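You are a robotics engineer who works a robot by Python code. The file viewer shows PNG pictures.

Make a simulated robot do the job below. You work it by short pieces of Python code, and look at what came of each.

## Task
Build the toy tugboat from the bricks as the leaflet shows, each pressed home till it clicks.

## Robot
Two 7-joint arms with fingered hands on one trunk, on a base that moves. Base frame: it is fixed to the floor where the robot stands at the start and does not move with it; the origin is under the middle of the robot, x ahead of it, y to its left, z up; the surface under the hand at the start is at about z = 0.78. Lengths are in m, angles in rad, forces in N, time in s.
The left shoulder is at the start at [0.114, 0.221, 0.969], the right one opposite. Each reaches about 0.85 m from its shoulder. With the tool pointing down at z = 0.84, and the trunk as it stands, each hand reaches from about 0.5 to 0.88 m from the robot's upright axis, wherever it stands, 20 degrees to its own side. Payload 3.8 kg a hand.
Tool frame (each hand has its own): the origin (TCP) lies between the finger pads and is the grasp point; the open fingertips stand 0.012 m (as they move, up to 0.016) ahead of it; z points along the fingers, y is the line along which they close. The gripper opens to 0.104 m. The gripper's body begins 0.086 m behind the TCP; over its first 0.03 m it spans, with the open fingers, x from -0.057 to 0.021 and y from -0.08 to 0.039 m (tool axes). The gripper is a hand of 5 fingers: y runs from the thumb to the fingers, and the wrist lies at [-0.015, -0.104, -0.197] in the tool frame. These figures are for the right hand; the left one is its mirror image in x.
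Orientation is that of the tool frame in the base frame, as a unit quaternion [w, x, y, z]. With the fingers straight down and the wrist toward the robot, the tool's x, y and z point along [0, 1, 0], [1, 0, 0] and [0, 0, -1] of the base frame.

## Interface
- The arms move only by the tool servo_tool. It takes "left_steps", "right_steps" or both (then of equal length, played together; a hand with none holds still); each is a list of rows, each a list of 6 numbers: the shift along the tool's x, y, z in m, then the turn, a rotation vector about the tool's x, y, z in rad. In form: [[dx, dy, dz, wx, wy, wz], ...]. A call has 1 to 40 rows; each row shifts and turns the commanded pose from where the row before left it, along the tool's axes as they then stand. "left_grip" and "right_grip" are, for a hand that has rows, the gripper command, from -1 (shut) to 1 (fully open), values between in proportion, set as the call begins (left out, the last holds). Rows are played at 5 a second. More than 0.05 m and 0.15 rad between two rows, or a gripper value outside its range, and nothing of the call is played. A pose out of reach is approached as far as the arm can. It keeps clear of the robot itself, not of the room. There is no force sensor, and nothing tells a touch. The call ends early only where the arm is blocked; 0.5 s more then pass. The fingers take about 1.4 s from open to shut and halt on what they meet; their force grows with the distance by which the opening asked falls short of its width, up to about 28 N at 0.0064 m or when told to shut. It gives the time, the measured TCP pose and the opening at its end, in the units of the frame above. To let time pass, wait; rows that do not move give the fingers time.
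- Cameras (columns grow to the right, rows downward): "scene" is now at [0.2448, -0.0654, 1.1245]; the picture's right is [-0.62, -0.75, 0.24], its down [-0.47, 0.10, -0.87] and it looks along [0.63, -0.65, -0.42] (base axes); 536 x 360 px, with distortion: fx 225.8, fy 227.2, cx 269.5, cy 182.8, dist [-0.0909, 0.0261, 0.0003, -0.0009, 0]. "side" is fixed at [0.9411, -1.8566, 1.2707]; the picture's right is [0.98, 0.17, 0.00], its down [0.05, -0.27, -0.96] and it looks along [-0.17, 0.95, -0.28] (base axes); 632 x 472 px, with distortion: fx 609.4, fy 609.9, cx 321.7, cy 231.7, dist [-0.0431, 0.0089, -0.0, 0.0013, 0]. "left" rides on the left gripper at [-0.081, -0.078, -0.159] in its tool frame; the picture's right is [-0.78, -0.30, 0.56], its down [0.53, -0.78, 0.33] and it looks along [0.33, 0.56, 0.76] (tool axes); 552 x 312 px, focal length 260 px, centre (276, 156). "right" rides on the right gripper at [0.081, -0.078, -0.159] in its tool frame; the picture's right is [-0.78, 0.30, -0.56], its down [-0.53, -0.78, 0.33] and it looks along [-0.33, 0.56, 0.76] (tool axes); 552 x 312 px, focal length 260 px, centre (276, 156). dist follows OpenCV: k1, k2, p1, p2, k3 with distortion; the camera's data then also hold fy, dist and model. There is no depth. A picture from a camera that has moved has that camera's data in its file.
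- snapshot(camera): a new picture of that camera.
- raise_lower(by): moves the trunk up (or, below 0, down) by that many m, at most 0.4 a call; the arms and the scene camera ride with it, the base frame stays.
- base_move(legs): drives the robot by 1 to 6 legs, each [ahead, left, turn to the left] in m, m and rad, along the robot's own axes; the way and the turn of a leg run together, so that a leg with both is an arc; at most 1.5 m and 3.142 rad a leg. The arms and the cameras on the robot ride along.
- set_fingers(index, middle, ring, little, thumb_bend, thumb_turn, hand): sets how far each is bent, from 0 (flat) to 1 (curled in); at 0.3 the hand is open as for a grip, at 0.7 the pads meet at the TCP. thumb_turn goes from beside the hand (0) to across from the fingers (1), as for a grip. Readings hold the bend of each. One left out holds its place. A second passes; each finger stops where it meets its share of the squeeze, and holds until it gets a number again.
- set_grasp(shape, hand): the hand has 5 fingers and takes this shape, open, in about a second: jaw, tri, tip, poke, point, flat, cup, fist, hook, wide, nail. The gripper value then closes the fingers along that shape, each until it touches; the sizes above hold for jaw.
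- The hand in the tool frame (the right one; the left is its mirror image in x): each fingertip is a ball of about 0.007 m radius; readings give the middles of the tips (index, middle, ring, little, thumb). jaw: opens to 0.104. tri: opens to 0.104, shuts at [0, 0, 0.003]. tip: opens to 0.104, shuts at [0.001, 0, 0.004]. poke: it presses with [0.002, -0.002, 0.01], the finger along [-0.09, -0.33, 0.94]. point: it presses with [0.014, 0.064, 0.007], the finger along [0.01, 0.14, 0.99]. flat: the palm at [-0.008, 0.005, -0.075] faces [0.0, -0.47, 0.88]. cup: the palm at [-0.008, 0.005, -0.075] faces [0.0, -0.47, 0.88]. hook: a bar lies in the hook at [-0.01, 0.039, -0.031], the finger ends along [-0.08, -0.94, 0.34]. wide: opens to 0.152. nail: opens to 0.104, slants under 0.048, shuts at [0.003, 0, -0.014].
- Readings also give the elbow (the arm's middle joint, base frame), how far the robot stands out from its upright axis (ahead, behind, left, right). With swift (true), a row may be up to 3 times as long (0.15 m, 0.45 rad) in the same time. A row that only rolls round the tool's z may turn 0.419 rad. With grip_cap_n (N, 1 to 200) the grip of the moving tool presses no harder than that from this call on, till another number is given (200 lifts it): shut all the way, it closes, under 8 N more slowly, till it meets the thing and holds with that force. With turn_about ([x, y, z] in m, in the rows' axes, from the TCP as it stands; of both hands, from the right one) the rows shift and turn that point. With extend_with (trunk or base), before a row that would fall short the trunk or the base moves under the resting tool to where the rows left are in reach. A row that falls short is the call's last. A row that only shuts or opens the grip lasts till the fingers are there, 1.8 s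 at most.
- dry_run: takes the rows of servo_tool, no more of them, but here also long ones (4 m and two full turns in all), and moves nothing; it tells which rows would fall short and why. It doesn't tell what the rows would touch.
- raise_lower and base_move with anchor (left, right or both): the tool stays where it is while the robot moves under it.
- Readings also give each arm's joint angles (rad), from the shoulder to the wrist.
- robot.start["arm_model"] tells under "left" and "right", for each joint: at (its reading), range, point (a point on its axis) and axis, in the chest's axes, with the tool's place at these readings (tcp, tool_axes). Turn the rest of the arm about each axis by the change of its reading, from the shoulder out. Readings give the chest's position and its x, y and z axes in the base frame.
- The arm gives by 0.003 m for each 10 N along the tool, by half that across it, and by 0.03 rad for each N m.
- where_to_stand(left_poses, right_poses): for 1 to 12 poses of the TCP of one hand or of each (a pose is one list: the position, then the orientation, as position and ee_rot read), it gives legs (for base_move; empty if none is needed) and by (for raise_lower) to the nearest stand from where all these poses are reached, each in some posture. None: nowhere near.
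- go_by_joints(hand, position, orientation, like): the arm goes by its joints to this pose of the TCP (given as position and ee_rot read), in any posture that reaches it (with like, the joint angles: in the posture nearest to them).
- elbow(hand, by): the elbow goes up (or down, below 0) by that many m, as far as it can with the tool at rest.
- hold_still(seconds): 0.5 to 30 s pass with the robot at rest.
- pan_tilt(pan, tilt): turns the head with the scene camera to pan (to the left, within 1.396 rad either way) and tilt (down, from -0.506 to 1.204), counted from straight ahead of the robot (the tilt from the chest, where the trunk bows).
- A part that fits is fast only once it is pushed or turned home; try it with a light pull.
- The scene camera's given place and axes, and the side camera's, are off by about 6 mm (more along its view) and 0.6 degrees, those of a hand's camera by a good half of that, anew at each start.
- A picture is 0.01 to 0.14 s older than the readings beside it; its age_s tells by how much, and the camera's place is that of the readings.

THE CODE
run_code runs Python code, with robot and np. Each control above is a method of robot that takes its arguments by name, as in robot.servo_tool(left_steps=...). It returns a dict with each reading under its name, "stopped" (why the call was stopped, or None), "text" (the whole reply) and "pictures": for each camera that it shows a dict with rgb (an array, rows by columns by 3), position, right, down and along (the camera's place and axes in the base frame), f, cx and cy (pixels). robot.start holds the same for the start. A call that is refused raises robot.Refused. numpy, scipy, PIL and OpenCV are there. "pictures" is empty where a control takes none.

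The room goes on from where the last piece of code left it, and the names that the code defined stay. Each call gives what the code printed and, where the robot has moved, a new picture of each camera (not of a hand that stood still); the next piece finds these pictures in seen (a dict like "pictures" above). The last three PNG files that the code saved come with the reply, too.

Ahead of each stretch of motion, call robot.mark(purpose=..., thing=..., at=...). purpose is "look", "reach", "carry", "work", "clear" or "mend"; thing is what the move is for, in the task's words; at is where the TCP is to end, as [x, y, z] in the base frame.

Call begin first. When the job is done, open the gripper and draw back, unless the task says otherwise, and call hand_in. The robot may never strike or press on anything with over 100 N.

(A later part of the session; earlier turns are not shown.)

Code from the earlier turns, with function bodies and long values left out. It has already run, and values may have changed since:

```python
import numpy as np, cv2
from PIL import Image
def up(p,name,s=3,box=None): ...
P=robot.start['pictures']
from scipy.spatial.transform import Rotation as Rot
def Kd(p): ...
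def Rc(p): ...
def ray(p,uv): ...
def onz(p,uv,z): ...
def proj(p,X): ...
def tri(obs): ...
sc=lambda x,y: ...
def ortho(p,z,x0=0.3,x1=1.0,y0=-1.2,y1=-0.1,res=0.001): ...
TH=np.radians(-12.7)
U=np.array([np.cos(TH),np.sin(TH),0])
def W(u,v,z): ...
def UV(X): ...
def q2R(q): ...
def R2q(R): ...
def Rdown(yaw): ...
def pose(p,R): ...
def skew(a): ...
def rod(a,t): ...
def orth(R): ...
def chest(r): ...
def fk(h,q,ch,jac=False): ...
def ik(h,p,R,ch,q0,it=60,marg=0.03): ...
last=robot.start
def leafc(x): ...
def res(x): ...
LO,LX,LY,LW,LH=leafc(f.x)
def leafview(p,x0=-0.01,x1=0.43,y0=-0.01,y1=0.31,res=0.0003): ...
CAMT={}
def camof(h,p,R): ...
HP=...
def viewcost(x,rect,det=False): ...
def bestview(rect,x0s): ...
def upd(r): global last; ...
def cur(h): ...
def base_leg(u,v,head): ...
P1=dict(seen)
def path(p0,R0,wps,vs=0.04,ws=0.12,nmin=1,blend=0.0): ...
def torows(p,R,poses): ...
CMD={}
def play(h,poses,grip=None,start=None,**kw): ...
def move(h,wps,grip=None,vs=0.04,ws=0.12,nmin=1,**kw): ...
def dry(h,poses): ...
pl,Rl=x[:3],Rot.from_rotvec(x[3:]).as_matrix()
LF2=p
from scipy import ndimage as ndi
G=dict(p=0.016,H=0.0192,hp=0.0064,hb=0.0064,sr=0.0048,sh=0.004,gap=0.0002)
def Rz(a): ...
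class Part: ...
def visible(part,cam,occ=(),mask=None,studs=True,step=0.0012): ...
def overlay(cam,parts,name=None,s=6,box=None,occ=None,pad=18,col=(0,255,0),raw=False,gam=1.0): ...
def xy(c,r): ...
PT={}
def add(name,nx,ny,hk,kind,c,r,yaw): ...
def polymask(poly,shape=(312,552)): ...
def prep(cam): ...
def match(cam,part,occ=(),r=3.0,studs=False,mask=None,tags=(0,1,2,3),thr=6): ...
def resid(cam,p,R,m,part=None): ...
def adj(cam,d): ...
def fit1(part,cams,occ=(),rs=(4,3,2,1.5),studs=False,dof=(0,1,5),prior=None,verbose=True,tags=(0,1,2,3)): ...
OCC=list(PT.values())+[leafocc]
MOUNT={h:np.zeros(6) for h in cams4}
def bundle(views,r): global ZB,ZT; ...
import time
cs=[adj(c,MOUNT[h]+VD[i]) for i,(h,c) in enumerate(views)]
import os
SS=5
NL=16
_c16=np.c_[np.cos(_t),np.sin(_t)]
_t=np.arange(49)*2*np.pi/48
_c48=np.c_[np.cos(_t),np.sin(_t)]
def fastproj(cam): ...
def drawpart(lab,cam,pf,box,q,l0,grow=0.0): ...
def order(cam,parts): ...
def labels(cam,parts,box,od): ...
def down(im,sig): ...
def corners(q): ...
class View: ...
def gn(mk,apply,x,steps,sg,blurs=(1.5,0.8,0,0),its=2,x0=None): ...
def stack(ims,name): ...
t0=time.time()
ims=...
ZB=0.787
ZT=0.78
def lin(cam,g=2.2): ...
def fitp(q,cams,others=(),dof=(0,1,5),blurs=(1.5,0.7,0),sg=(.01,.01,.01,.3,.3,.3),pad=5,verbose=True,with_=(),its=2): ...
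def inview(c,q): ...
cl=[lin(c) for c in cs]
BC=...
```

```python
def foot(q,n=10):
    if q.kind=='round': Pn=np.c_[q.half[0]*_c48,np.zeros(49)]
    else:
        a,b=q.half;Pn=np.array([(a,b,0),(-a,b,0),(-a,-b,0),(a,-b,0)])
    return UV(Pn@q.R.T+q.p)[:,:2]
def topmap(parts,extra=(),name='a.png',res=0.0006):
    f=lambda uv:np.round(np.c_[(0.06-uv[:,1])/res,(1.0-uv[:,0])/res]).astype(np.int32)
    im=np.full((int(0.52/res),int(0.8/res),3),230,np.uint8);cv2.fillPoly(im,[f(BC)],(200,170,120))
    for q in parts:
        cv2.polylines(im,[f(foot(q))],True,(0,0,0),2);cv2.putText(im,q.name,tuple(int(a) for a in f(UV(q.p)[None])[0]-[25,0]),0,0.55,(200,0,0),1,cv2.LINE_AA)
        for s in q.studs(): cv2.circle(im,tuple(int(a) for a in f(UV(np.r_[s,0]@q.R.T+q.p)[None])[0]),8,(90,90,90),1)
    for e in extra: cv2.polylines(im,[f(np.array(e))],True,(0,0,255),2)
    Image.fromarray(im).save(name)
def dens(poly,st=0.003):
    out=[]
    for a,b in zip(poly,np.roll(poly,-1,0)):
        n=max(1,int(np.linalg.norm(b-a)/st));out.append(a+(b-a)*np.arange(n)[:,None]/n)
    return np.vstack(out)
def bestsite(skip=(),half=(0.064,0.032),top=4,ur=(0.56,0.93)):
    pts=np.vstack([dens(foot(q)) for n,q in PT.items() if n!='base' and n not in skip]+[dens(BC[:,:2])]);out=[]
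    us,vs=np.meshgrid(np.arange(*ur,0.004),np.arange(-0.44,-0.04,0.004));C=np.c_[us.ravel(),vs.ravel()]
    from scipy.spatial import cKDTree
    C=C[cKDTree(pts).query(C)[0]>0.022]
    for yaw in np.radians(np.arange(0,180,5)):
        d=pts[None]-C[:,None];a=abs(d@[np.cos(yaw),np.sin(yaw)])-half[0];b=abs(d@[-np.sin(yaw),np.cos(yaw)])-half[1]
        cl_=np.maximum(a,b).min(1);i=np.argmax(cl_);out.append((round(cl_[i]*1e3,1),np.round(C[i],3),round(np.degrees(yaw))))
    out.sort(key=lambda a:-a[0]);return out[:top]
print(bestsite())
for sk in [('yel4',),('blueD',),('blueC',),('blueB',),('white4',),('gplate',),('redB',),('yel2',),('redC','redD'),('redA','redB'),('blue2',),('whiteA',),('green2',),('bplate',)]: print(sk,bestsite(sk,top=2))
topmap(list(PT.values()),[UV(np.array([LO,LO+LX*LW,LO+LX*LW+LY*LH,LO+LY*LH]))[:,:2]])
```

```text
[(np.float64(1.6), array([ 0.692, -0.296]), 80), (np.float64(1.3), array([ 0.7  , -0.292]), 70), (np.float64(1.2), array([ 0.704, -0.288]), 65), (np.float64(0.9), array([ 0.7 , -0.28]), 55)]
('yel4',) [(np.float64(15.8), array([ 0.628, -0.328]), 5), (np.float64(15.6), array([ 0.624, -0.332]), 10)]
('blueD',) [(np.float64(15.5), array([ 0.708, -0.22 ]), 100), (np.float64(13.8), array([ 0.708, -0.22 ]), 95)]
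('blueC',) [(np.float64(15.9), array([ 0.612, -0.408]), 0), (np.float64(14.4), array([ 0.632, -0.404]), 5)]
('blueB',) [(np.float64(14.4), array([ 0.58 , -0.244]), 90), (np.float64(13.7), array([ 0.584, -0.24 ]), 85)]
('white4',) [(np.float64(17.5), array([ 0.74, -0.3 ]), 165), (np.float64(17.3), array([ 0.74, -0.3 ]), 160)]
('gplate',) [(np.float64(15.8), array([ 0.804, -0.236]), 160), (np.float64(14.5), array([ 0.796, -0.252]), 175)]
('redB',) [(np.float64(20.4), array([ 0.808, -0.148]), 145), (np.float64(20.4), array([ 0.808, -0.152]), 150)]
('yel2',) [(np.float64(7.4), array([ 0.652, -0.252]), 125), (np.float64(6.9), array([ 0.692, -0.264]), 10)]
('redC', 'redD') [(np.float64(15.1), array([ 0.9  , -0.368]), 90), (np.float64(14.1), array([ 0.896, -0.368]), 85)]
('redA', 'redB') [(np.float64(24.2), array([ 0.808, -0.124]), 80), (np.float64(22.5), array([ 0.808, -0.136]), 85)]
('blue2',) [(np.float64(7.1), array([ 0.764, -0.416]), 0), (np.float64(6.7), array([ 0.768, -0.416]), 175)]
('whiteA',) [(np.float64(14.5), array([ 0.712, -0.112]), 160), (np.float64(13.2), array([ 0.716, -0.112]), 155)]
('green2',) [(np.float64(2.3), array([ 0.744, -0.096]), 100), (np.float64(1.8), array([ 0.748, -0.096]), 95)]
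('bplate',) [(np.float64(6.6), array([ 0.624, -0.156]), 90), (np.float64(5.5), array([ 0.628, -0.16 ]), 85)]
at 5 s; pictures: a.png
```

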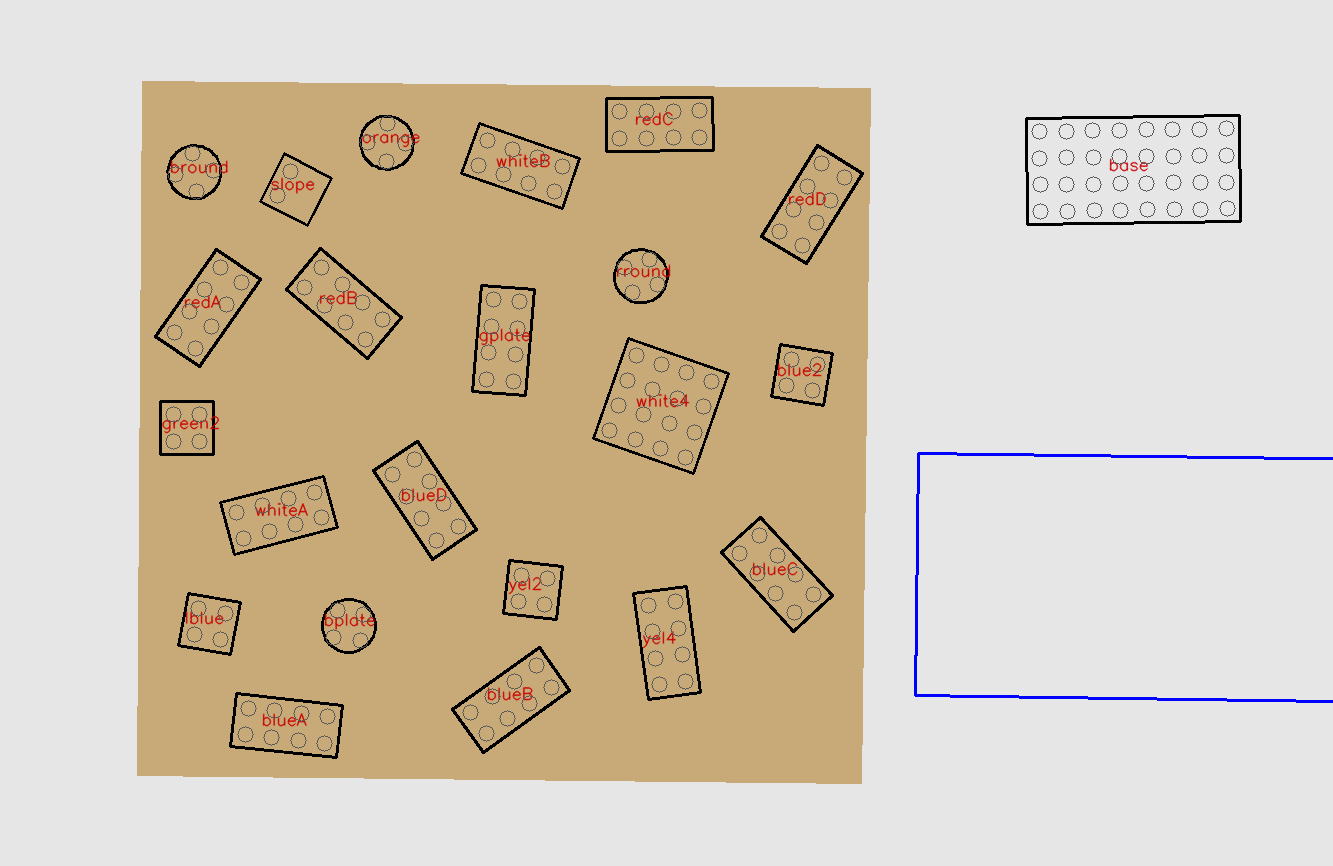

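```python
CH0=chest(robot.start)
def chat(u,v,head=0.0,dz=0.0):
    R=Rz(TH+head);return W(u,v,dz)+R@CH0[0],R@CH0[1]
def Rt(yaw,lean=0.0,pitch=0.0):
    """tool down; yaw in degrees from the table's depth axis; lean about tool y; pitch about tool x"""
    return Rdown(TH+np.radians(yaw))@Rot.from_rotvec([0,np.radians(lean),0]).as_matrix()@Rot.from_rotvec([np.radians(pitch),0,0]).as_matrix()
# leaflet points
lp=[LO+a*LX+b*LY for a in np.arange(-0.005,0.42,0.015) for b in np.linspace(0,0.303,21)]
print('struts',UV(onz(cs[6],[(771/3,60+715/3),(565/3,60+870/3),(279,287)],0.782)))
print(UV(tri([(cs[5],(211,113)),(cs[6],(260.3,167))])[0]),UV(tri([(cs[5],(230,274)),(cs[2],(1556/3,590/3))])[0]))
for v in(-0.57,-0.82):
    for t in np.linspace(0,1,15): lp.append(W(0.755-0.06*t,v,0.78+0.21*t))
LP=np.array(lp)
def segd(a,b,X):
    t=np.clip((X-a)@(b-a)/((b-a)@(b-a)),0,1);return np.linalg.norm(X-a-t[:,None]*(b-a),axis=1).min()
def armclear(h,q,ch):
    p,R,pts=fk(h,q,ch);sx=1 if h=='right' else -1
    palm=p+R@[-0.017*sx,0.0,-0.09];cam=p+R@CAMT[h][0]
    return min(segd(pts[1],pts[3],LP)-0.04,segd(pts[3],pts[3]+1e-3,LP)-0.07,segd(pts[3],pts[4],LP)-0.04,segd(pts[4],pts[5],LP)-0.03,segd(pts[5],pts[6],LP)-0.045,segd(pts[6],palm,LP)-0.045,segd(cam,pts[6],LP)-0.03),pts
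SEED={'right':[np.array(a) for a in([1.381,2.279,-0.456,2.068,2.166,-1.278,0.117],[2.234,1.0,-1.684,1.243,2.0,-0.974,0.0],[1.9,0.4,-1.07,1.2,1.2,-1.5,0.6],[1.5,0.3,-0.3,1.0,0.3,-1.6,0.0],[2.4,0.5,-2.2,1.0,2.3,-0.7,0.0])]}
SEED['left']=SEED['right']
def iks(h,p,R,ch,first=False):
    out=[]
    for s in SEED[h]:
        q,e=ik(h,p,R,ch,s,it=40,marg=0.08)
        if e<1e-3:
            out.append(q)
            if first: break
    return out
print(UV(Rt(0,-35)[:,2]))
for bu,bv,hd in[(0.13,0.0,0),(0.13,-0.08,0),(0.13,0.05,0),(0.12,-0.02,10),(0.10,-0.02,20),(0.15,-0.03,0)]:
    ch=chat(bu,bv,np.radians(hd))
    for yaw,lean,gv in[(0,-35,-0.58),(0,-45,-0.58),(0,-55,-0.58),(-15,-35,-0.58),(-15,-45,-0.58),(0,-50,-0.61)]:
        qs=iks('right',W(0.898,gv,0.79),Rt(yaw,lean),ch)
        print((bu,bv,hd),(yaw,lean,gv),[(round(armclear('right',q,ch)[0],3),round(q[3],2)) for q in qs])
```

```text
struts [[ 0.7517 -0.5638  0.782 ]
 [ 0.754  -0.8159  0.782 ]
 [ 0.7649 -0.4875  0.782 ]]
[ 0.7229 -0.4848  1.0431] [ 0.572  -0.4858  0.784 ]
[-0.     -0.5736 -0.8192]
(0.13, 0.0, 0) (0, -35, -0.58) [(np.float64(-0.002), np.float64(0.66)), (np.float64(-0.007), np.float64(0.66)), (np.float64(-0.008), np.float64(0.66)), (np.float64(0.011), np.float64(0.66)), (np.float64(-0.004), np.float64(0.66))]
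(0.13, 0.0, 0) (0, -45, -0.58) [(np.float64(0.018), np.float64(0.79)), (np.float64(0.01), np.float64(0.79)), (np.float64(0.008), np.float64(0.79)), (np.float64(0.027), np.float64(0.79)), (np.float64(0.016), np.float64(0.79))]
(0.13, 0.0, 0) (0, -55, -0.58) [(np.float64(0.035), np.float64(0.86)), (np.float64(0.027), np.float64(0.86)), (np.float64(0.022), np.float64(0.86)), (np.float64(0.039), np.float64(0.86)), (np.float64(0.033), np.float64(0.86))]
(0.13, 0.0, 0) (-15, -35, -0.58) [(np.float64(0.039), np.float64(0.19)), (np.float64(0.039), np.float64(0.19)), (np.float64(0.045), np.float64(0.19)), (np.float64(0.04), np.float64(0.19))]
(0.13, 0.0, 0) (-15, -45, -0.58) [(np.float64(0.056), np.float64(0.32)), (np.float64(0.055), np.float64(0.32)), (np.float64(0.065), np.float64(0.32)), (np.float64(0.058), np.float64(0.32))]
(0.13, 0.0, 0) (0, -50, -0.61) [(np.float64(0.008), np.float64(0.7)), (np.float64(0.001), np.float64(0.7)), (np.float64(-0.001), np.float64(0.7)), (np.float64(0.017), np.float64(0.7)), (np.float64(0.006), np.float64(0.7))]
(0.13, -0.08, 0) (0, -35, -0.58) [(np.float64(-0.026), np.float64(0.97)), (np.float64(-0.024), np.float64(0.97)), (np.float64(-0.024), np.float64(0.97)), (np.float64(-0.017), np.float64(0.97)), (np.float64(-0.025), np.float64(0.97))]
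(0.13, -0.08, 0) (0, -45, -0.58) [(np.float64(-0.008), np.float64(1.03)), (np.float64(-0.016), np.float64(1.03)), (np.float64(-0.023), np.float64(1.03)), (np.float64(-0.005), np.float64(1.03)), (np.float64(-0.007), np.float64(1.03))]
(0.13, -0.08, 0) (0, -55, -0.58) [(np.float64(0.006), np.float64(1.06)), (np.float64(0.001), np.float64(1.06)), (np.float64(-0.009), np.float64(1.06)), (np.float64(0.006), np.float64(1.06)), (np.float64(0.009), np.float64(1.06))]
(0.13, -0.08, 0) (-15, -35, -0.58) [(np.float64(-0.008), np.float64(0.76)), (np.float64(-0.013), np.float64(0.75)), (np.float64(0.008), np.float64(0.75)), (np.float64(-0.0), np.float64(0.76))]
(0.13, -0.08, 0) (-15, -45, -0.58) [(np.float64(0.014), np.float64(0.74)), (np.float64(0.005), np.float64(0.74)), (np.float64(0.02), np.float64(0.74)), (np.float64(0.021), np.float64(0.74))]
(0.13, -0.08, 0) (0, -50, -0.61) [(np.float64(-0.02), np.float64(0.98)), (np.float64(-0.023), np.float64(0.98)), (np.float64(-0.023), np.float64(0.98)), (np.float64(-0.017), np.float64(0.98)), (np.float64(-0.02), np.float64(0.98))]
(0.13, 0.05, 0) (0, -35, -0.58) []
(0.13, 0.05, 0) (0, -45, -0.58) [(np.float64(0.035), np.float64(0.48)), (np.float64(0.032), np.float64(0.48)), (np.float64(0.033), np.float64(0.48)), (np.float64(0.045), np.float64(0.48)), (np.float64(0.035), np.float64(0.48))]
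(0.13, 0.05, 0) (0, -55, -0.58) [(np.float64(0.053), np.float64(0.64)), (np.float64(0.048), np.float64(0.63)), (np.float64(0.045), np.float64(0.63)), (np.float64(0.06), np.float64(0.63)), (np.float64(0.052), np.float64(0.64))]
(0.13, 0.05, 0) (-15, -35, -0.58) []
(0.13, 0.05, 0) (-15, -45, -0.58) []
(0.13, 0.05, 0) (0, -50, -0.61) []
(0.12, -0.02, 10) (0, -35, -0.58) [(np.float64(-0.01), np.float64(0.9)), (np.float64(-0.017), np.float64(0.9)), (np.float64(-0.019), np.float64(0.9)), (np.float64(0.005), np.float64(0.9)), (np.float64(-0.015), np.float64(0.9))]
(0.12, -0.02, 10) (0, -45, -0.58) [(np.float64(0.011), np.float64(1.0)), (np.float64(0.001), np.float64(1.0)), (np.float64(-0.002), np.float64(1.0)), (np.float64(0.018), np.float64(1.0)), (np.float64(0.005), np.float64(1.0))]
(0.12, -0.02, 10) (0, -55, -0.58) [(np.float64(0.03), np.float64(1.06)), (np.float64(0.017), np.float64(1.06)), (np.float64(0.012), np.float64(1.06)), (np.float64(0.029), np.float64(1.06)), (np.float64(0.021), np.float64(1.06))]
(0.12, -0.02, 10) (-15, -35, -0.58) [(np.float64(0.02), np.float64(0.73)), (np.float64(0.011), np.float64(0.73)), (np.float64(0.01), np.float64(0.73)), (np.float64(0.033), np.float64(0.73)), (np.float64(0.016), np.float64(0.73))]
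(0.12, -0.02, 10) (-15, -45, -0.58) [(np.float64(0.044), np.float64(0.76)), (np.float64(0.031), np.float64(0.76)), (np.float64(0.027), np.float64(0.76)), (np.float64(0.048), np.float64(0.76)), (np.float64(0.037), np.float64(0.76))]
(0.12, -0.02, 10) (0, -50, -0.61) [(np.float64(0.002), np.float64(0.93)), (np.float64(-0.01), np.float64(0.94)), (np.float64(-0.012), np.float64(0.93)), (np.float64(0.008), np.float64(0.93)), (np.float64(-0.005), np.float64(0.93))]
(0.1, -0.02, 20) (0, -35, -0.58) [(np.float64(-0.001), np.float64(0.87)), (np.float64(-0.011), np.float64(0.87)), (np.float64(-0.011), np.float64(0.87)), (np.float64(0.008), np.float64(0.87)), (np.float64(-0.01), np.float64(0.87))]
(0.1, -0.02, 20) (0, -45, -0.58) [(np.float64(0.014), np.float64(0.99)), (np.float64(0.007), np.float64(0.99)), (np.float64(0.005), np.float64(0.99)), (np.float64(0.022), np.float64(0.99)), (np.float64(0.009), np.float64(0.99))]
(0.1, -0.02, 20) (0, -55, -0.58) [(np.float64(0.031), np.float64(1.06)), (np.float64(0.022), np.float64(1.06)), (np.float64(0.02), np.float64(1.06)), (np.float64(0.034), np.float64(1.06)), (np.float64(0.025), np.float64(1.06))]
(0.1, -0.02, 20) (-15, -35, -0.58) [(np.float64(0.032), np.float64(0.71)), (np.float64(0.018), np.float64(0.71)), (np.float64(0.018), np.float64(0.71)), (np.float64(0.041), np.float64(0.71)), (np.float64(0.022), np.float64(0.71))]
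(0.1, -0.02, 20) (-15, -45, -0.58) [(np.float64(0.048), np.float64(0.76)), (np.float64(0.038), np.float64(0.76)), (np.float64(0.036), np.float64(0.76)), (np.float64(0.057), np.float64(0.76)), (np.float64(0.042), np.float64(0.76))]
(0.1, -0.02, 20) (0, -50, -0.61) [(np.float64(0.006), np.float64(0.91)), (np.float64(-0.003), np.float64(0.91)), (np.float64(-0.004), np.float64(0.91)), (np.float64(0.012), np.float64(0.91)), (np.float64(-0.001), np.float64(0.91))]
(0.15, -0.03, 0) (0, -35, -0.58) [(np.float64(-0.016), np.float64(0.98)), (np.float64(-0.025), np.float64(0.98)), (np.float64(-0.027), np.float64(0.98)), (np.float64(-0.005), np.float64(0.98)), (np.float64(-0.019), np.float64(0.98))]
(0.15, -0.03, 0) (0, -45, -0.58) [(np.float64(0.007), np.float64(1.06)), (np.float64(-0.007), np.float64(1.06)), (np.float64(-0.012), np.float64(1.06)), (np.float64(0.008), np.float64(1.06)), (np.float64(-0.0), np.float64(1.06))]
(0.15, -0.03, 0) (0, -55, -0.58) [(np.float64(0.024), np.float64(1.1)), (np.float64(0.009), np.float64(1.1)), (np.float64(0.002), np.float64(1.1)), (np.float64(0.018), np.float64(1.1)), (np.float64(0.016), np.float64(1.1))]
(0.15, -0.03, 0) (-15, -35, -0.58) [(np.float64(0.007), np.float64(0.8)), (np.float64(0.001), np.float64(0.8)), (np.float64(-0.003), np.float64(0.8)), (np.float64(0.021), np.float64(0.8)), (np.float64(0.007), np.float64(0.8))]
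(0.15, -0.03, 0) (-15, -45, -0.58) [(np.float64(0.024), np.float64(0.81)), (np.float64(0.022), np.float64(0.81)), (np.float64(0.014), np.float64(0.81)), (np.float64(0.032), np.float64(0.81)), (np.float64(0.029), np.float64(0.81))]
(0.15, -0.03, 0) (0, -50, -0.61) [(np.float64(-0.005), np.float64(1.0)), (np.float64(-0.018), np.float64(1.0)), (np.float64(-0.023), np.float64(1.0)), (np.float64(-0.004), np.float64(1.0)), (np.float64(-0.012), np.float64(1.0))]
at 5 s; pictures: none, as the robot has not moved
```

```python
for h in('left','right'):
    r=robot.snapshot(camera=h);p=r['pictures'][h];print(list(r.keys())[:8])
    rr=r if h+'_position' in r else last
    Rt_=q2R(rr[h+'_ee_rot']);print(h,rr[h+'_position'],rr[h+'_ee_rot'],p['position'],Rt_.T@(p['position']-np.array(rr[h+'_position'])),(Rt_.T@Rc(p)).T.ravel(),fk(h,rr[h+'_joint angles'],chest(rr))[0])
print(P1['left']['position'],LF2['position'])
def sited(C,yaw,obs,half):
    d=obs[None]-C[:,None];a=abs(d@[np.cos(yaw),np.sin(yaw)])-half[0];b=abs(d@[-np.sin(yaw),np.cos(yaw)])-half[1]
    return np.where((a>0)&(b>0),np.hypot(a,b),np.maximum(a,b)).min(1)
allp=np.vstack([dens(foot(q)) for n,q in PT.items() if n not in('base','redB')])
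tall=np.vstack([dens(foot(q)) for n,q in PT.items() if n not in('base','redB','redA') and q.hk=='H'])
us,vs=np.meshgrid(np.arange(0.76,0.84,0.002),np.arange(-0.18,-0.11,0.002));C=np.c_[us.ravel(),vs.ravel()]
for yaw in range(85,165,5):
    a=sited(C,np.radians(yaw),allp,(0.064,0.032));b=sited(C,np.radians(yaw),tall,(0.064,0.052));i=np.argmax(np.minimum(a,b+0.004));print(yaw,C[i],round(a[i]*1e3,1),round(b[i]*1e3,1))
```

```text
['stopped', 'text', 'taken', 'pictures']
left [0.5193, -0.4265, 1.0518] [0.0, 0.78, 0.626, -0.001] [ 0.4244 -0.4891  1.2113] [-0.0819 -0.0793 -0.1593] [-0.7755 -0.2954  0.558   0.5359 -0.7752  0.3345  0.3338  0.5584  0.7595] [ 0.5194 -0.4253  1.0517]
['stopped', 'text', 'taken', 'pictures']
right [0.3292, -0.994, 0.889] [0.023, 0.789, 0.463, 0.403] [ 0.1899 -0.9424  1.0124] [ 0.0802 -0.0781 -0.1574] [-0.7759  0.2954 -0.5574 -0.5356 -0.7754  0.3345 -0.3334  0.5581  0.7598] [ 0.3304 -0.9925  0.889 ]
[ 0.4243 -0.4888  1.2113] [ 0.1899 -0.9424  1.0124]
85 [ 0.792 -0.158] 3.0 1.4
90 [ 0.788 -0.156] 3.2 0.4
95 [ 0.784 -0.152] 4.3 -0.4
100 [ 0.782 -0.15 ] 5.3 0.7
105 [ 0.78  -0.146] 5.6 2.4
110 [ 0.778 -0.144] 7.9 3.7
115 [ 0.778 -0.142] 9.4 6.9
120 [ 0.782 -0.142] 10.9 11.8
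125 [ 0.786 -0.142] 12.3 12.3
130 [ 0.792 -0.142] 13.7 14.1
135 [ 0.796 -0.144] 15.6 11.0
140 [ 0.798 -0.148] 14.0 9.5
145 [ 0.814 -0.162] 13.7 8.2
150 [ 0.816 -0.164] 11.6 6.7
155 [ 0.818 -0.178] 9.0 5.1
160 [ 0.816 -0.176] 11.2 6.6
at 5 s; pictures: none, as the robot has not moved
```

```python
robot.mark(purpose='look',thing='bricks on the board',at=list(cur('left')[0]))
upd(robot.pan_tilt(pan=-0.3,tilt=0.53))
robot.mark(purpose='reach',thing='red 2x4 brick',at=list(PT['redB'].p+[0,0,0.016]))
r=upd(robot.set_grasp(shape='tri',hand='left'))
print(r['text'])
```

```text
clock: 6.9
left_position: [0.5193, -0.4266, 1.0516]
left_ee_rot: [0.0, 0.78, 0.626, -0.001]
left_finger_gap: 0.1021
left_shape: tri
left_bend: [0.31, 0.3, 0.92, 0.92, 0.3, 0.97]
left_fingertips: [[-0.0077, 0.0577, 0.0032], [0.0091, 0.0588, 0.0034], [0.0248, -0.0083, -0.05], [0.0356, -0.009, -0.0549], [0.0009, -0.0593, 0.0014]]
left_joint angles: [2.281, 0.051, -1.072, 1.508, 1.196, -2.007, 1.293]
left_elbow: [0.4693, -0.1105, 1.08]
right_position: [0.329, -0.9935, 0.8894]
right_ee_rot: [0.024, 0.789, 0.462, 0.404]
right_finger_gap: 0.1036
right_shape: jaw
right_bend: [0.3, 0.3, 0.3, 0.3, 0.3, 0.97]
right_fingertips: [[0.0067, 0.0584, 0.0029], [-0.0114, 0.0591, 0.0039], [-0.028, 0.0585, -0.0002], [-0.0435, 0.0577, -0.0192], [-0.0001, -0.0587, 0.0016]]
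right_joint angles: [2.232, 2.004, -1.682, 1.248, 2.543, -0.972, -0.531]
right_elbow: [-0.0368, -0.7235, 0.942]
trunk travel left (down, up): [-0.075, 0.381]
robot x, y, heading: [0.0513, -0.2307, -0.218]
stands out: [0.576, 0.383, 0.36, 0.796]
chest position: [0.1255, -0.2477, 0.9853]
chest axes: [[0.9081, -0.2027, -0.3665], [0.2179, 0.976, 0.0002], [0.3577, -0.08, 0.9304]]
head pan, tilt: [-0.302, 0.529]
at 7 s; pictures: scene, side
```

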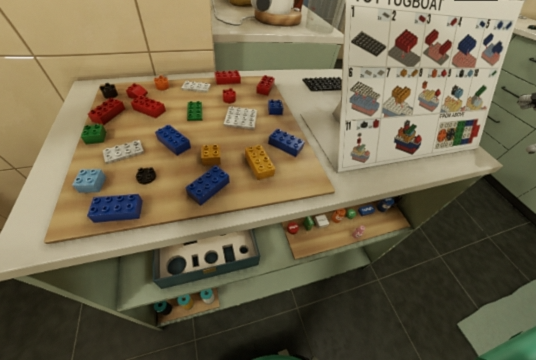

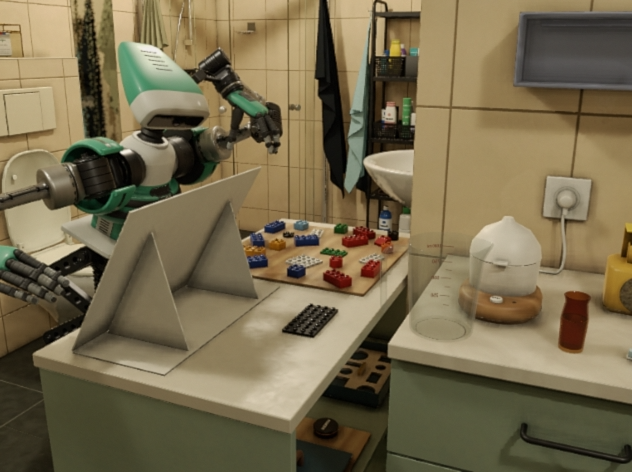

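```python
def getcam(h,p=None,mask=None):
    if p is None: p=robot.snapshot(camera=h)['pictures'][h]
    c=lin(adj(p,MOUNT[h]));c['nom']={k:v for k,v in p.items() if k!='rgb'};c['h']=h;c['mask']=mask;return c
S2=getcam('scene',seen['scene']);print(UV(S2['position']))
for z in(0.6,0.45,0.3,0.2): print(z,UV(onz(S2,[(280,355)],z)))
up(seen['scene'],'a.png',4,(100,240,460,360))
CAMT={}
for h,sx in(('right',1),('left',-1)):
    al=np.array([-0.3335*sx,0.5581,0.7598]);rt=np.array([-0.7757,0.2954*sx,-0.5577*sx]);CAMT[h]=(np.array([0.081*sx,-0.078,-0.159]),orth(np.c_[rt,np.cross(al,rt),al]))
def tcp_from(h,p):
    R=Rc(p)@CAMT[h][1].T;return np.array(p['position'])-R@CAMT[h][0],R
for h,pp,rr in[('left',P['left'],robot.start),('right',P['right'],robot.start),('left',robot.snapshot(camera='left')['pictures']['left'],last),('right',robot.snapshot(camera='right')['pictures']['right'],last)]:
    p,R=tcp_from(h,pp);f=fk(h,rr[h+'_joint angles'],chest(rr))
    print(h,(p-rr[h+'_position'])*1e3,(p-f[0])*1e3,np.degrees(Rot.from_matrix(R@q2R(rr[h+'_ee_rot']).T).as_rotvec()))
print(pl)
q=PT['redB'];pgB=q.p+[0,0,0.0125+0.003];RgB=Rt(np.degrees(q.yaw-TH))
psL=path(*cur('left'),[(pgB+[0,0,0.11]-0.04*U,Rt(38)),(pgB+[0,0,0.05],RgB)]);dry('left',psL)
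psR=path(*cur('right'),[(W(0.50,-0.72,0.93),Rt(-15,-10,15)),(W(0.58,-0.47,0.93),Rt(-12,-25))]);dry('right',psR)
print(len(psL),len(psR),min(np.linalg.norm((p+HP@R.T)[:,None]-LP[None],axis=2).min() for p,R in psR))
```

```text
[ 0.3475 -0.2481  1.0883]
0.6 [[ 0.33   -0.3189  0.6   ]]
0.45 [[ 0.3247 -0.3406  0.45  ]]
0.3 [[ 0.3193 -0.3623  0.3   ]]
0.2 [[ 0.3157 -0.3768  0.2   ]]
left [-2.5012 -0.0961 -0.9897] [-2.1342 -0.9775 -0.7484] [-0.0547  0.0862  0.0967]
right [-0.306  -0.5432 -0.7709] [-1.1329 -0.6434 -1.3414] [ 0.0485  0.3855 -0.1309]
left [-1.3175 -0.5335  0.231 ] [-1.3851 -1.7617  0.1665] [ 0.0221 -0.0188  0.0055]
right [-0.4677  0.0531 -1.0687] [-1.9525 -1.6366 -0.7624] [0.0172 0.1947 0.046 ]
[ 0.3286 -0.9955  0.8884]
every row is in reach
left fingertips at the last pose, as now bent (base frame): [[0.817, -0.294, 0.85], [0.808, -0.28, 0.849], [0.744, -0.307, 0.903], [0.737, -0.299, 0.908], [0.719, -0.358, 0.851]]
every row is in reach
right fingertips at the last pose, as now bent (base frame): [[0.517, -0.608, 0.923], [0.511, -0.623, 0.929], [0.505, -0.635, 0.94], [0.501, -0.639, 0.963], [0.408, -0.564, 0.926]]
11 18 0.012557454419980674
at 7 s; pictures: scene, side, a.png
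```

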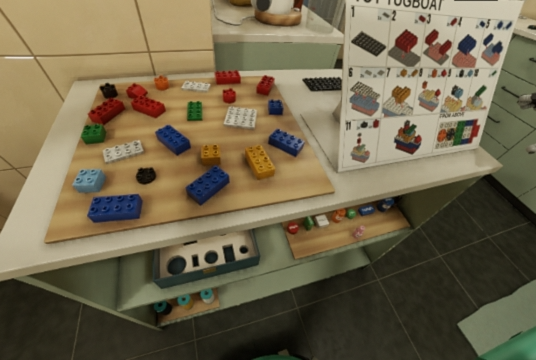

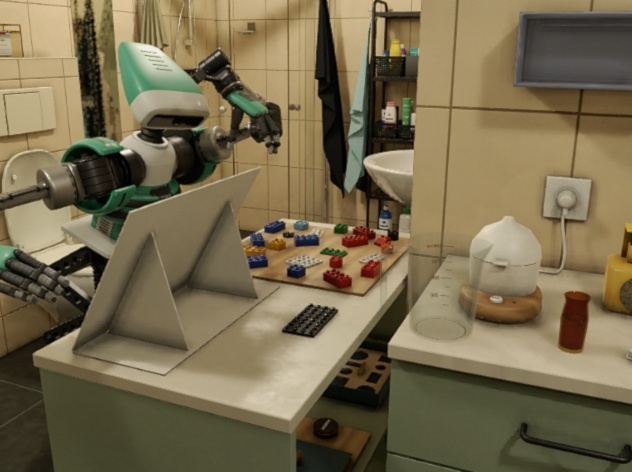

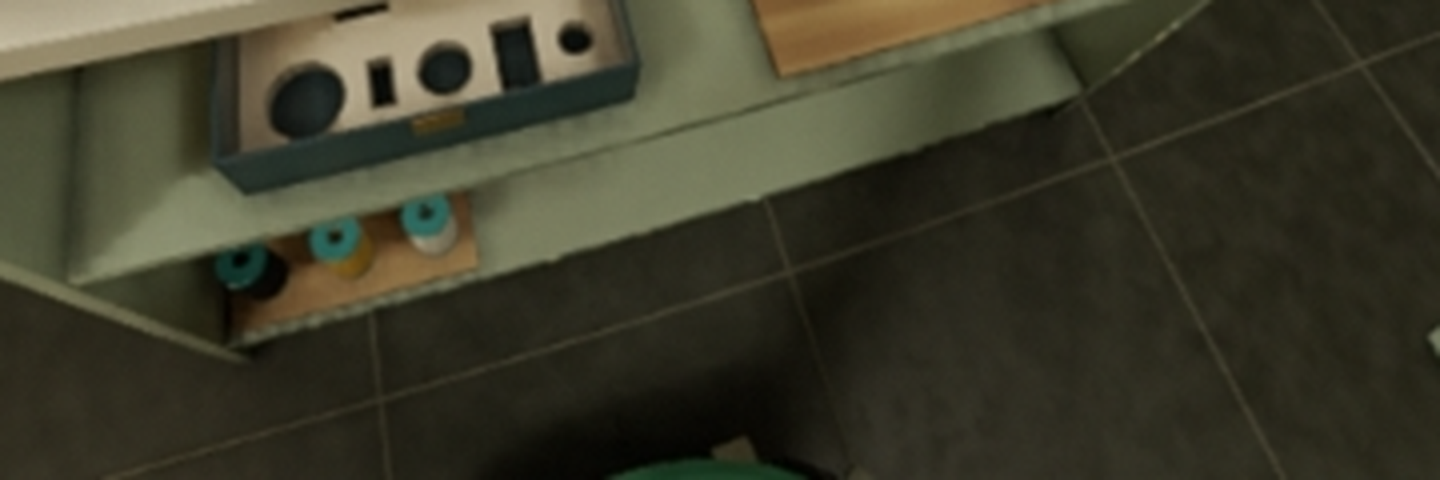

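```python
def gripv(gap): return float(np.clip(gap/0.052-1,-1,1))
def play2(d,grips={},**kw):
    rows={h:torows(*cur(h),ps) for h,ps in d.items()};n=max(len(r) for r in rows.values())
    a={h+'_steps':r+[[0.]*6]*(n-len(r)) for h,r in rows.items()}
    a.update({h+'_grip':float(g) for h,g in grips.items()})
    r=upd(robot.servo_tool(**a,**kw))
    for h,ps in d.items():
        p1,R1=cur(h);CMD[h]=ps[-1]
        print(h,'at',UV(p1),'err mm',np.round(UV(p1-ps[-1][0])*1e3,1),'deg',np.round(np.degrees(UV(Rot.from_matrix(R1@ps[-1][1].T).as_rotvec())),2),'gap',last[h+'_finger_gap'],'t',last['clock'])
    return r
psR=path(*cur('right'),[(W(0.49,-0.76,0.92),Rt(-18,0,20)),(W(0.50,-0.60,0.95),Rt(-12,-20,5))])
psL=path(*cur('left'),[(pgB+[0,0,0.11]-0.04*U,Rt(38)),(pgB+[0,0,0.045],RgB)],nmin=len(psR))
cl_=min(np.linalg.norm((p+HP@R.T)[:,None]-LP[None],axis=2).min() for p,R in psR);print(len(psR),cl_)
assert cl_>0.03
robot.mark(purpose='reach',thing='red 2x4 brick',at=list(pgB))
r=play2({'left':psL,'right':psR},{'left':gripv(0.078)})
print(last['left_fingertips'],last['left_bend'],last['left_joint angles'],UV(last['left_elbow']))
c=getcam('left');VIEWS=[c]
overlay(dict(c,rgb=c['raw']),[PT[n] for n in('redB','redA','slope','gplate','orange','whiteB','blueD')],'a.png',4,(150,0,552,312));
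```

```text
15 0.045451946442843755
left at [ 0.8167 -0.1482  0.8478] err mm [-1.5 -2.2  0.3] deg [0.06 0.22 0.04] gap 0.0771 t 10.5
right at [ 0.5    -0.6023  0.9486] err mm [-0.  -2.3 -1.4] deg [-0.29 -0.33 -0.1 ] gap 0.1036 t 10.5
[[-0.0081, 0.0463, 0.0041], [0.0088, 0.0455, 0.0044], [0.0252, -0.0069, -0.0552], [0.0359, -0.0081, -0.0624], [0.0002, -0.0473, 0.0032]] [0.4, 0.4, 0.95, 0.96, 0.41, 0.98] [2.155, 0.117, -1.686, 0.986, 1.152, -1.695, 1.67] [0.5021 0.0101 1.0254]
at 10 s; pictures: scene, right, left, side, a.png
```

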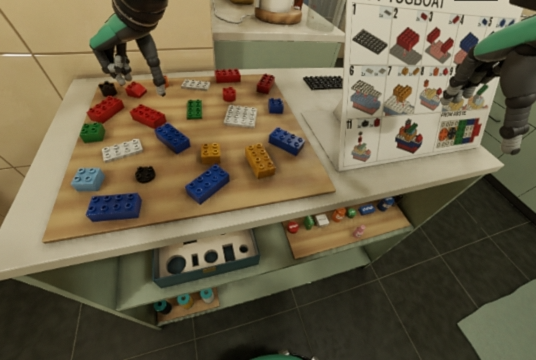

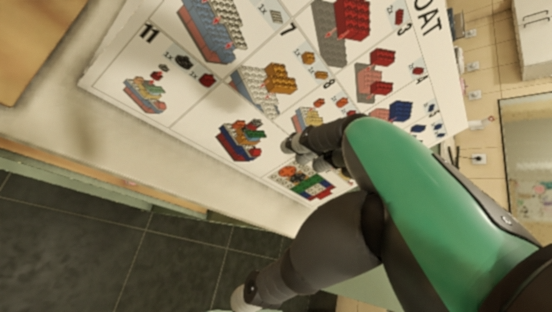

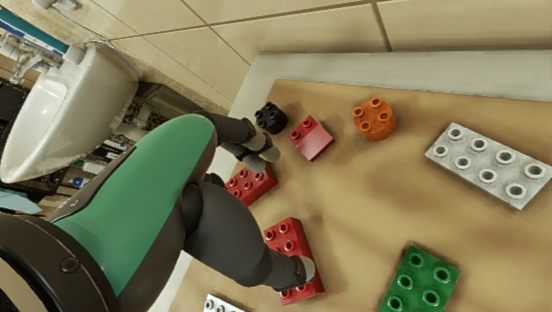

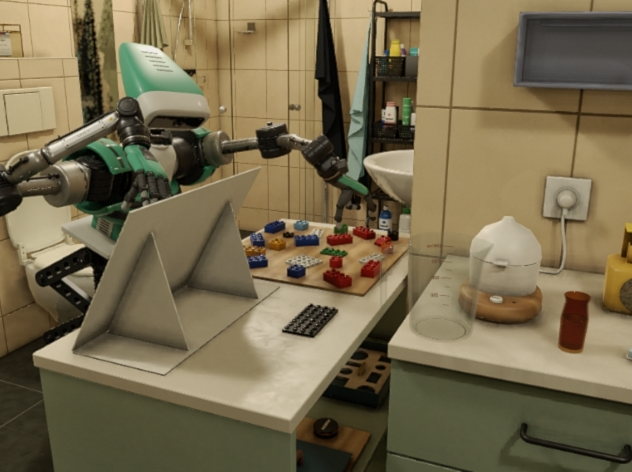

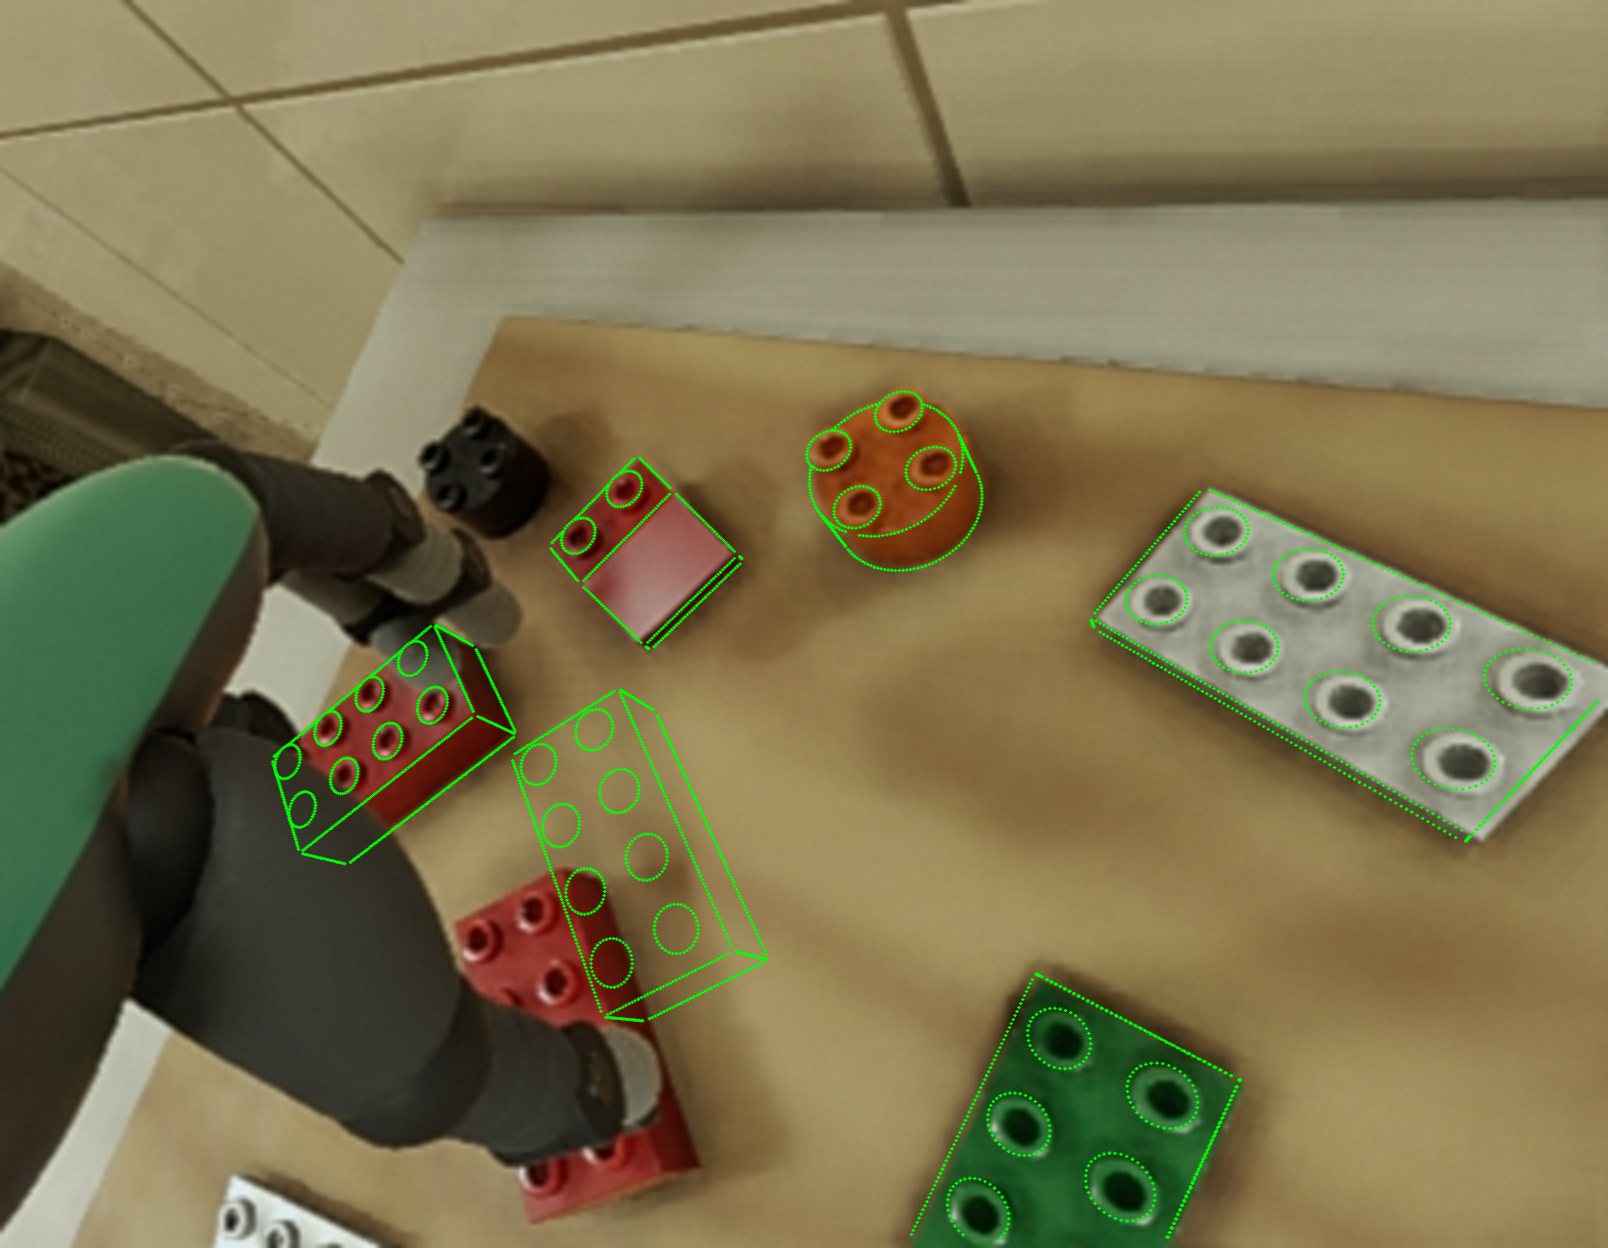

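```python
def mirror(poly): return [(551-x,y) for x,y in poly]
MK={}
MK[77]=[(0,200),(110,160),(150,128),(185,108),(215,108),(252,116),(275,138),(283,152),(279,165),(268,168),(262,176),(246,172),(232,158),(218,150),(208,170),(222,172),(228,186),(250,205),(262,225),(270,247),(292,253),(312,255),(319,268),(315,283),(298,290),(276,295),(262,287),(248,289),(215,274),(185,254),(150,311),(0,311)]
def hmask(h,key): return polymask(MK[key] if h=='left' else mirror(MK[key]))
c['mask']=hmask('left',77)
q=PT['redB'];old=q.p.copy();q.p=onz(c,[(150+578/4,1040/4)],ZB+0.015)[0];q.p[2]=ZB
S3=getcam('scene',seen['scene'])
vs=fitp(q,[c,S3],blurs=(2,1,0));print(UV(q.p-old))
ims=[v.show(4) for v in vs]
for n in('redA','slope','gplate','orange','whiteB','bround'):
    vs=fitp(PT[n].copy(),c,blurs=(1,0));
    if n in('whiteB','slope'): ims+=[v.show(3) for v in vs]
stack(ims,'b.png')
overlay(dict(S3,rgb=S3['raw']),list(PT.values()),'a.png',5,(40,50,350,245),occ=OCC)
im=cv2.resize(c['raw'][100:312,150:350],None,fx=5,fy=5,interpolation=cv2.INTER_CUBIC)
p,R=tcp_from('left',c['nom'])
for t in last['left_fingertips']:
    X=p+R@t;uv=proj(c,X)[0];rr=0.007/np.linalg.norm(X-c['position'])*260
    cv2.circle(im,tuple(int(a) for a in (uv-[150,100]+.5)*5),int(rr*5),(0,255,255),1)
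cv2.polylines(im,[((np.array(MK[77])-[150,100])*5).astype(np.int32)],True,(255,0,255),1);Image.fromarray(im).save('c.png')
print(last['chest position'],last['trunk travel left (down, up)'])
```

```text
redB uv [ 0.7759 -0.1494  0.787 ] yaw 47.91 | moved mm [-1.57  5.6   0.  ] deg [ 0.    0.   -1.63] | sd [0.02 0.02 0.06] cost [0.26, 0.34]
[-0.0422 -0.0035  0.    ]
redA uv [ 0.8159 -0.0642  0.787 ] yaw -34.58 | moved mm [0.27 0.35 0.  ] deg [0.   0.   0.51] | sd [0.04 0.04 0.15] cost [0.24]
slope uv [ 0.8867 -0.116   0.787 ] yaw -117.96 | moved mm [0.22 1.16 0.  ] deg [ 0.    0.   -0.72] | sd [0.05 0.05 0.18] cost [0.49]
gplate uv [ 0.7958 -0.2425  0.787 ] yaw -4.93 | moved mm [-0.28 -0.79  0.  ] deg [ 0.    0.   -0.26] | sd [0.02 0.02 0.06] cost [0.18]
orange uv [ 0.9156 -0.1725  0.787 ] yaw 43.73 | moved mm [ 0.88 -0.67  0.  ] deg [0.   0.   0.26] | sd [0.03 0.03 0.12] cost [0.26]
whiteB uv [ 0.9005 -0.2534  0.787 ] yaw 70.71 | moved mm [-0.17 -1.29  0.  ] deg [ 0.    0.   -0.12] | sd [0.01 0.01 0.02] cost [0.73]
bround uv [ 0.8969 -0.0567  0.787 ] yaw 50.82 | moved mm [-0.03 -0.33  0.  ] deg [0.   0.   0.42] | sd [0.05 0.05 0.28] cost [0.1]
[0.1257, -0.2498, 0.984] [-0.075, 0.381]
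at 10 s; pictures: b.png, a.png, c.png
```

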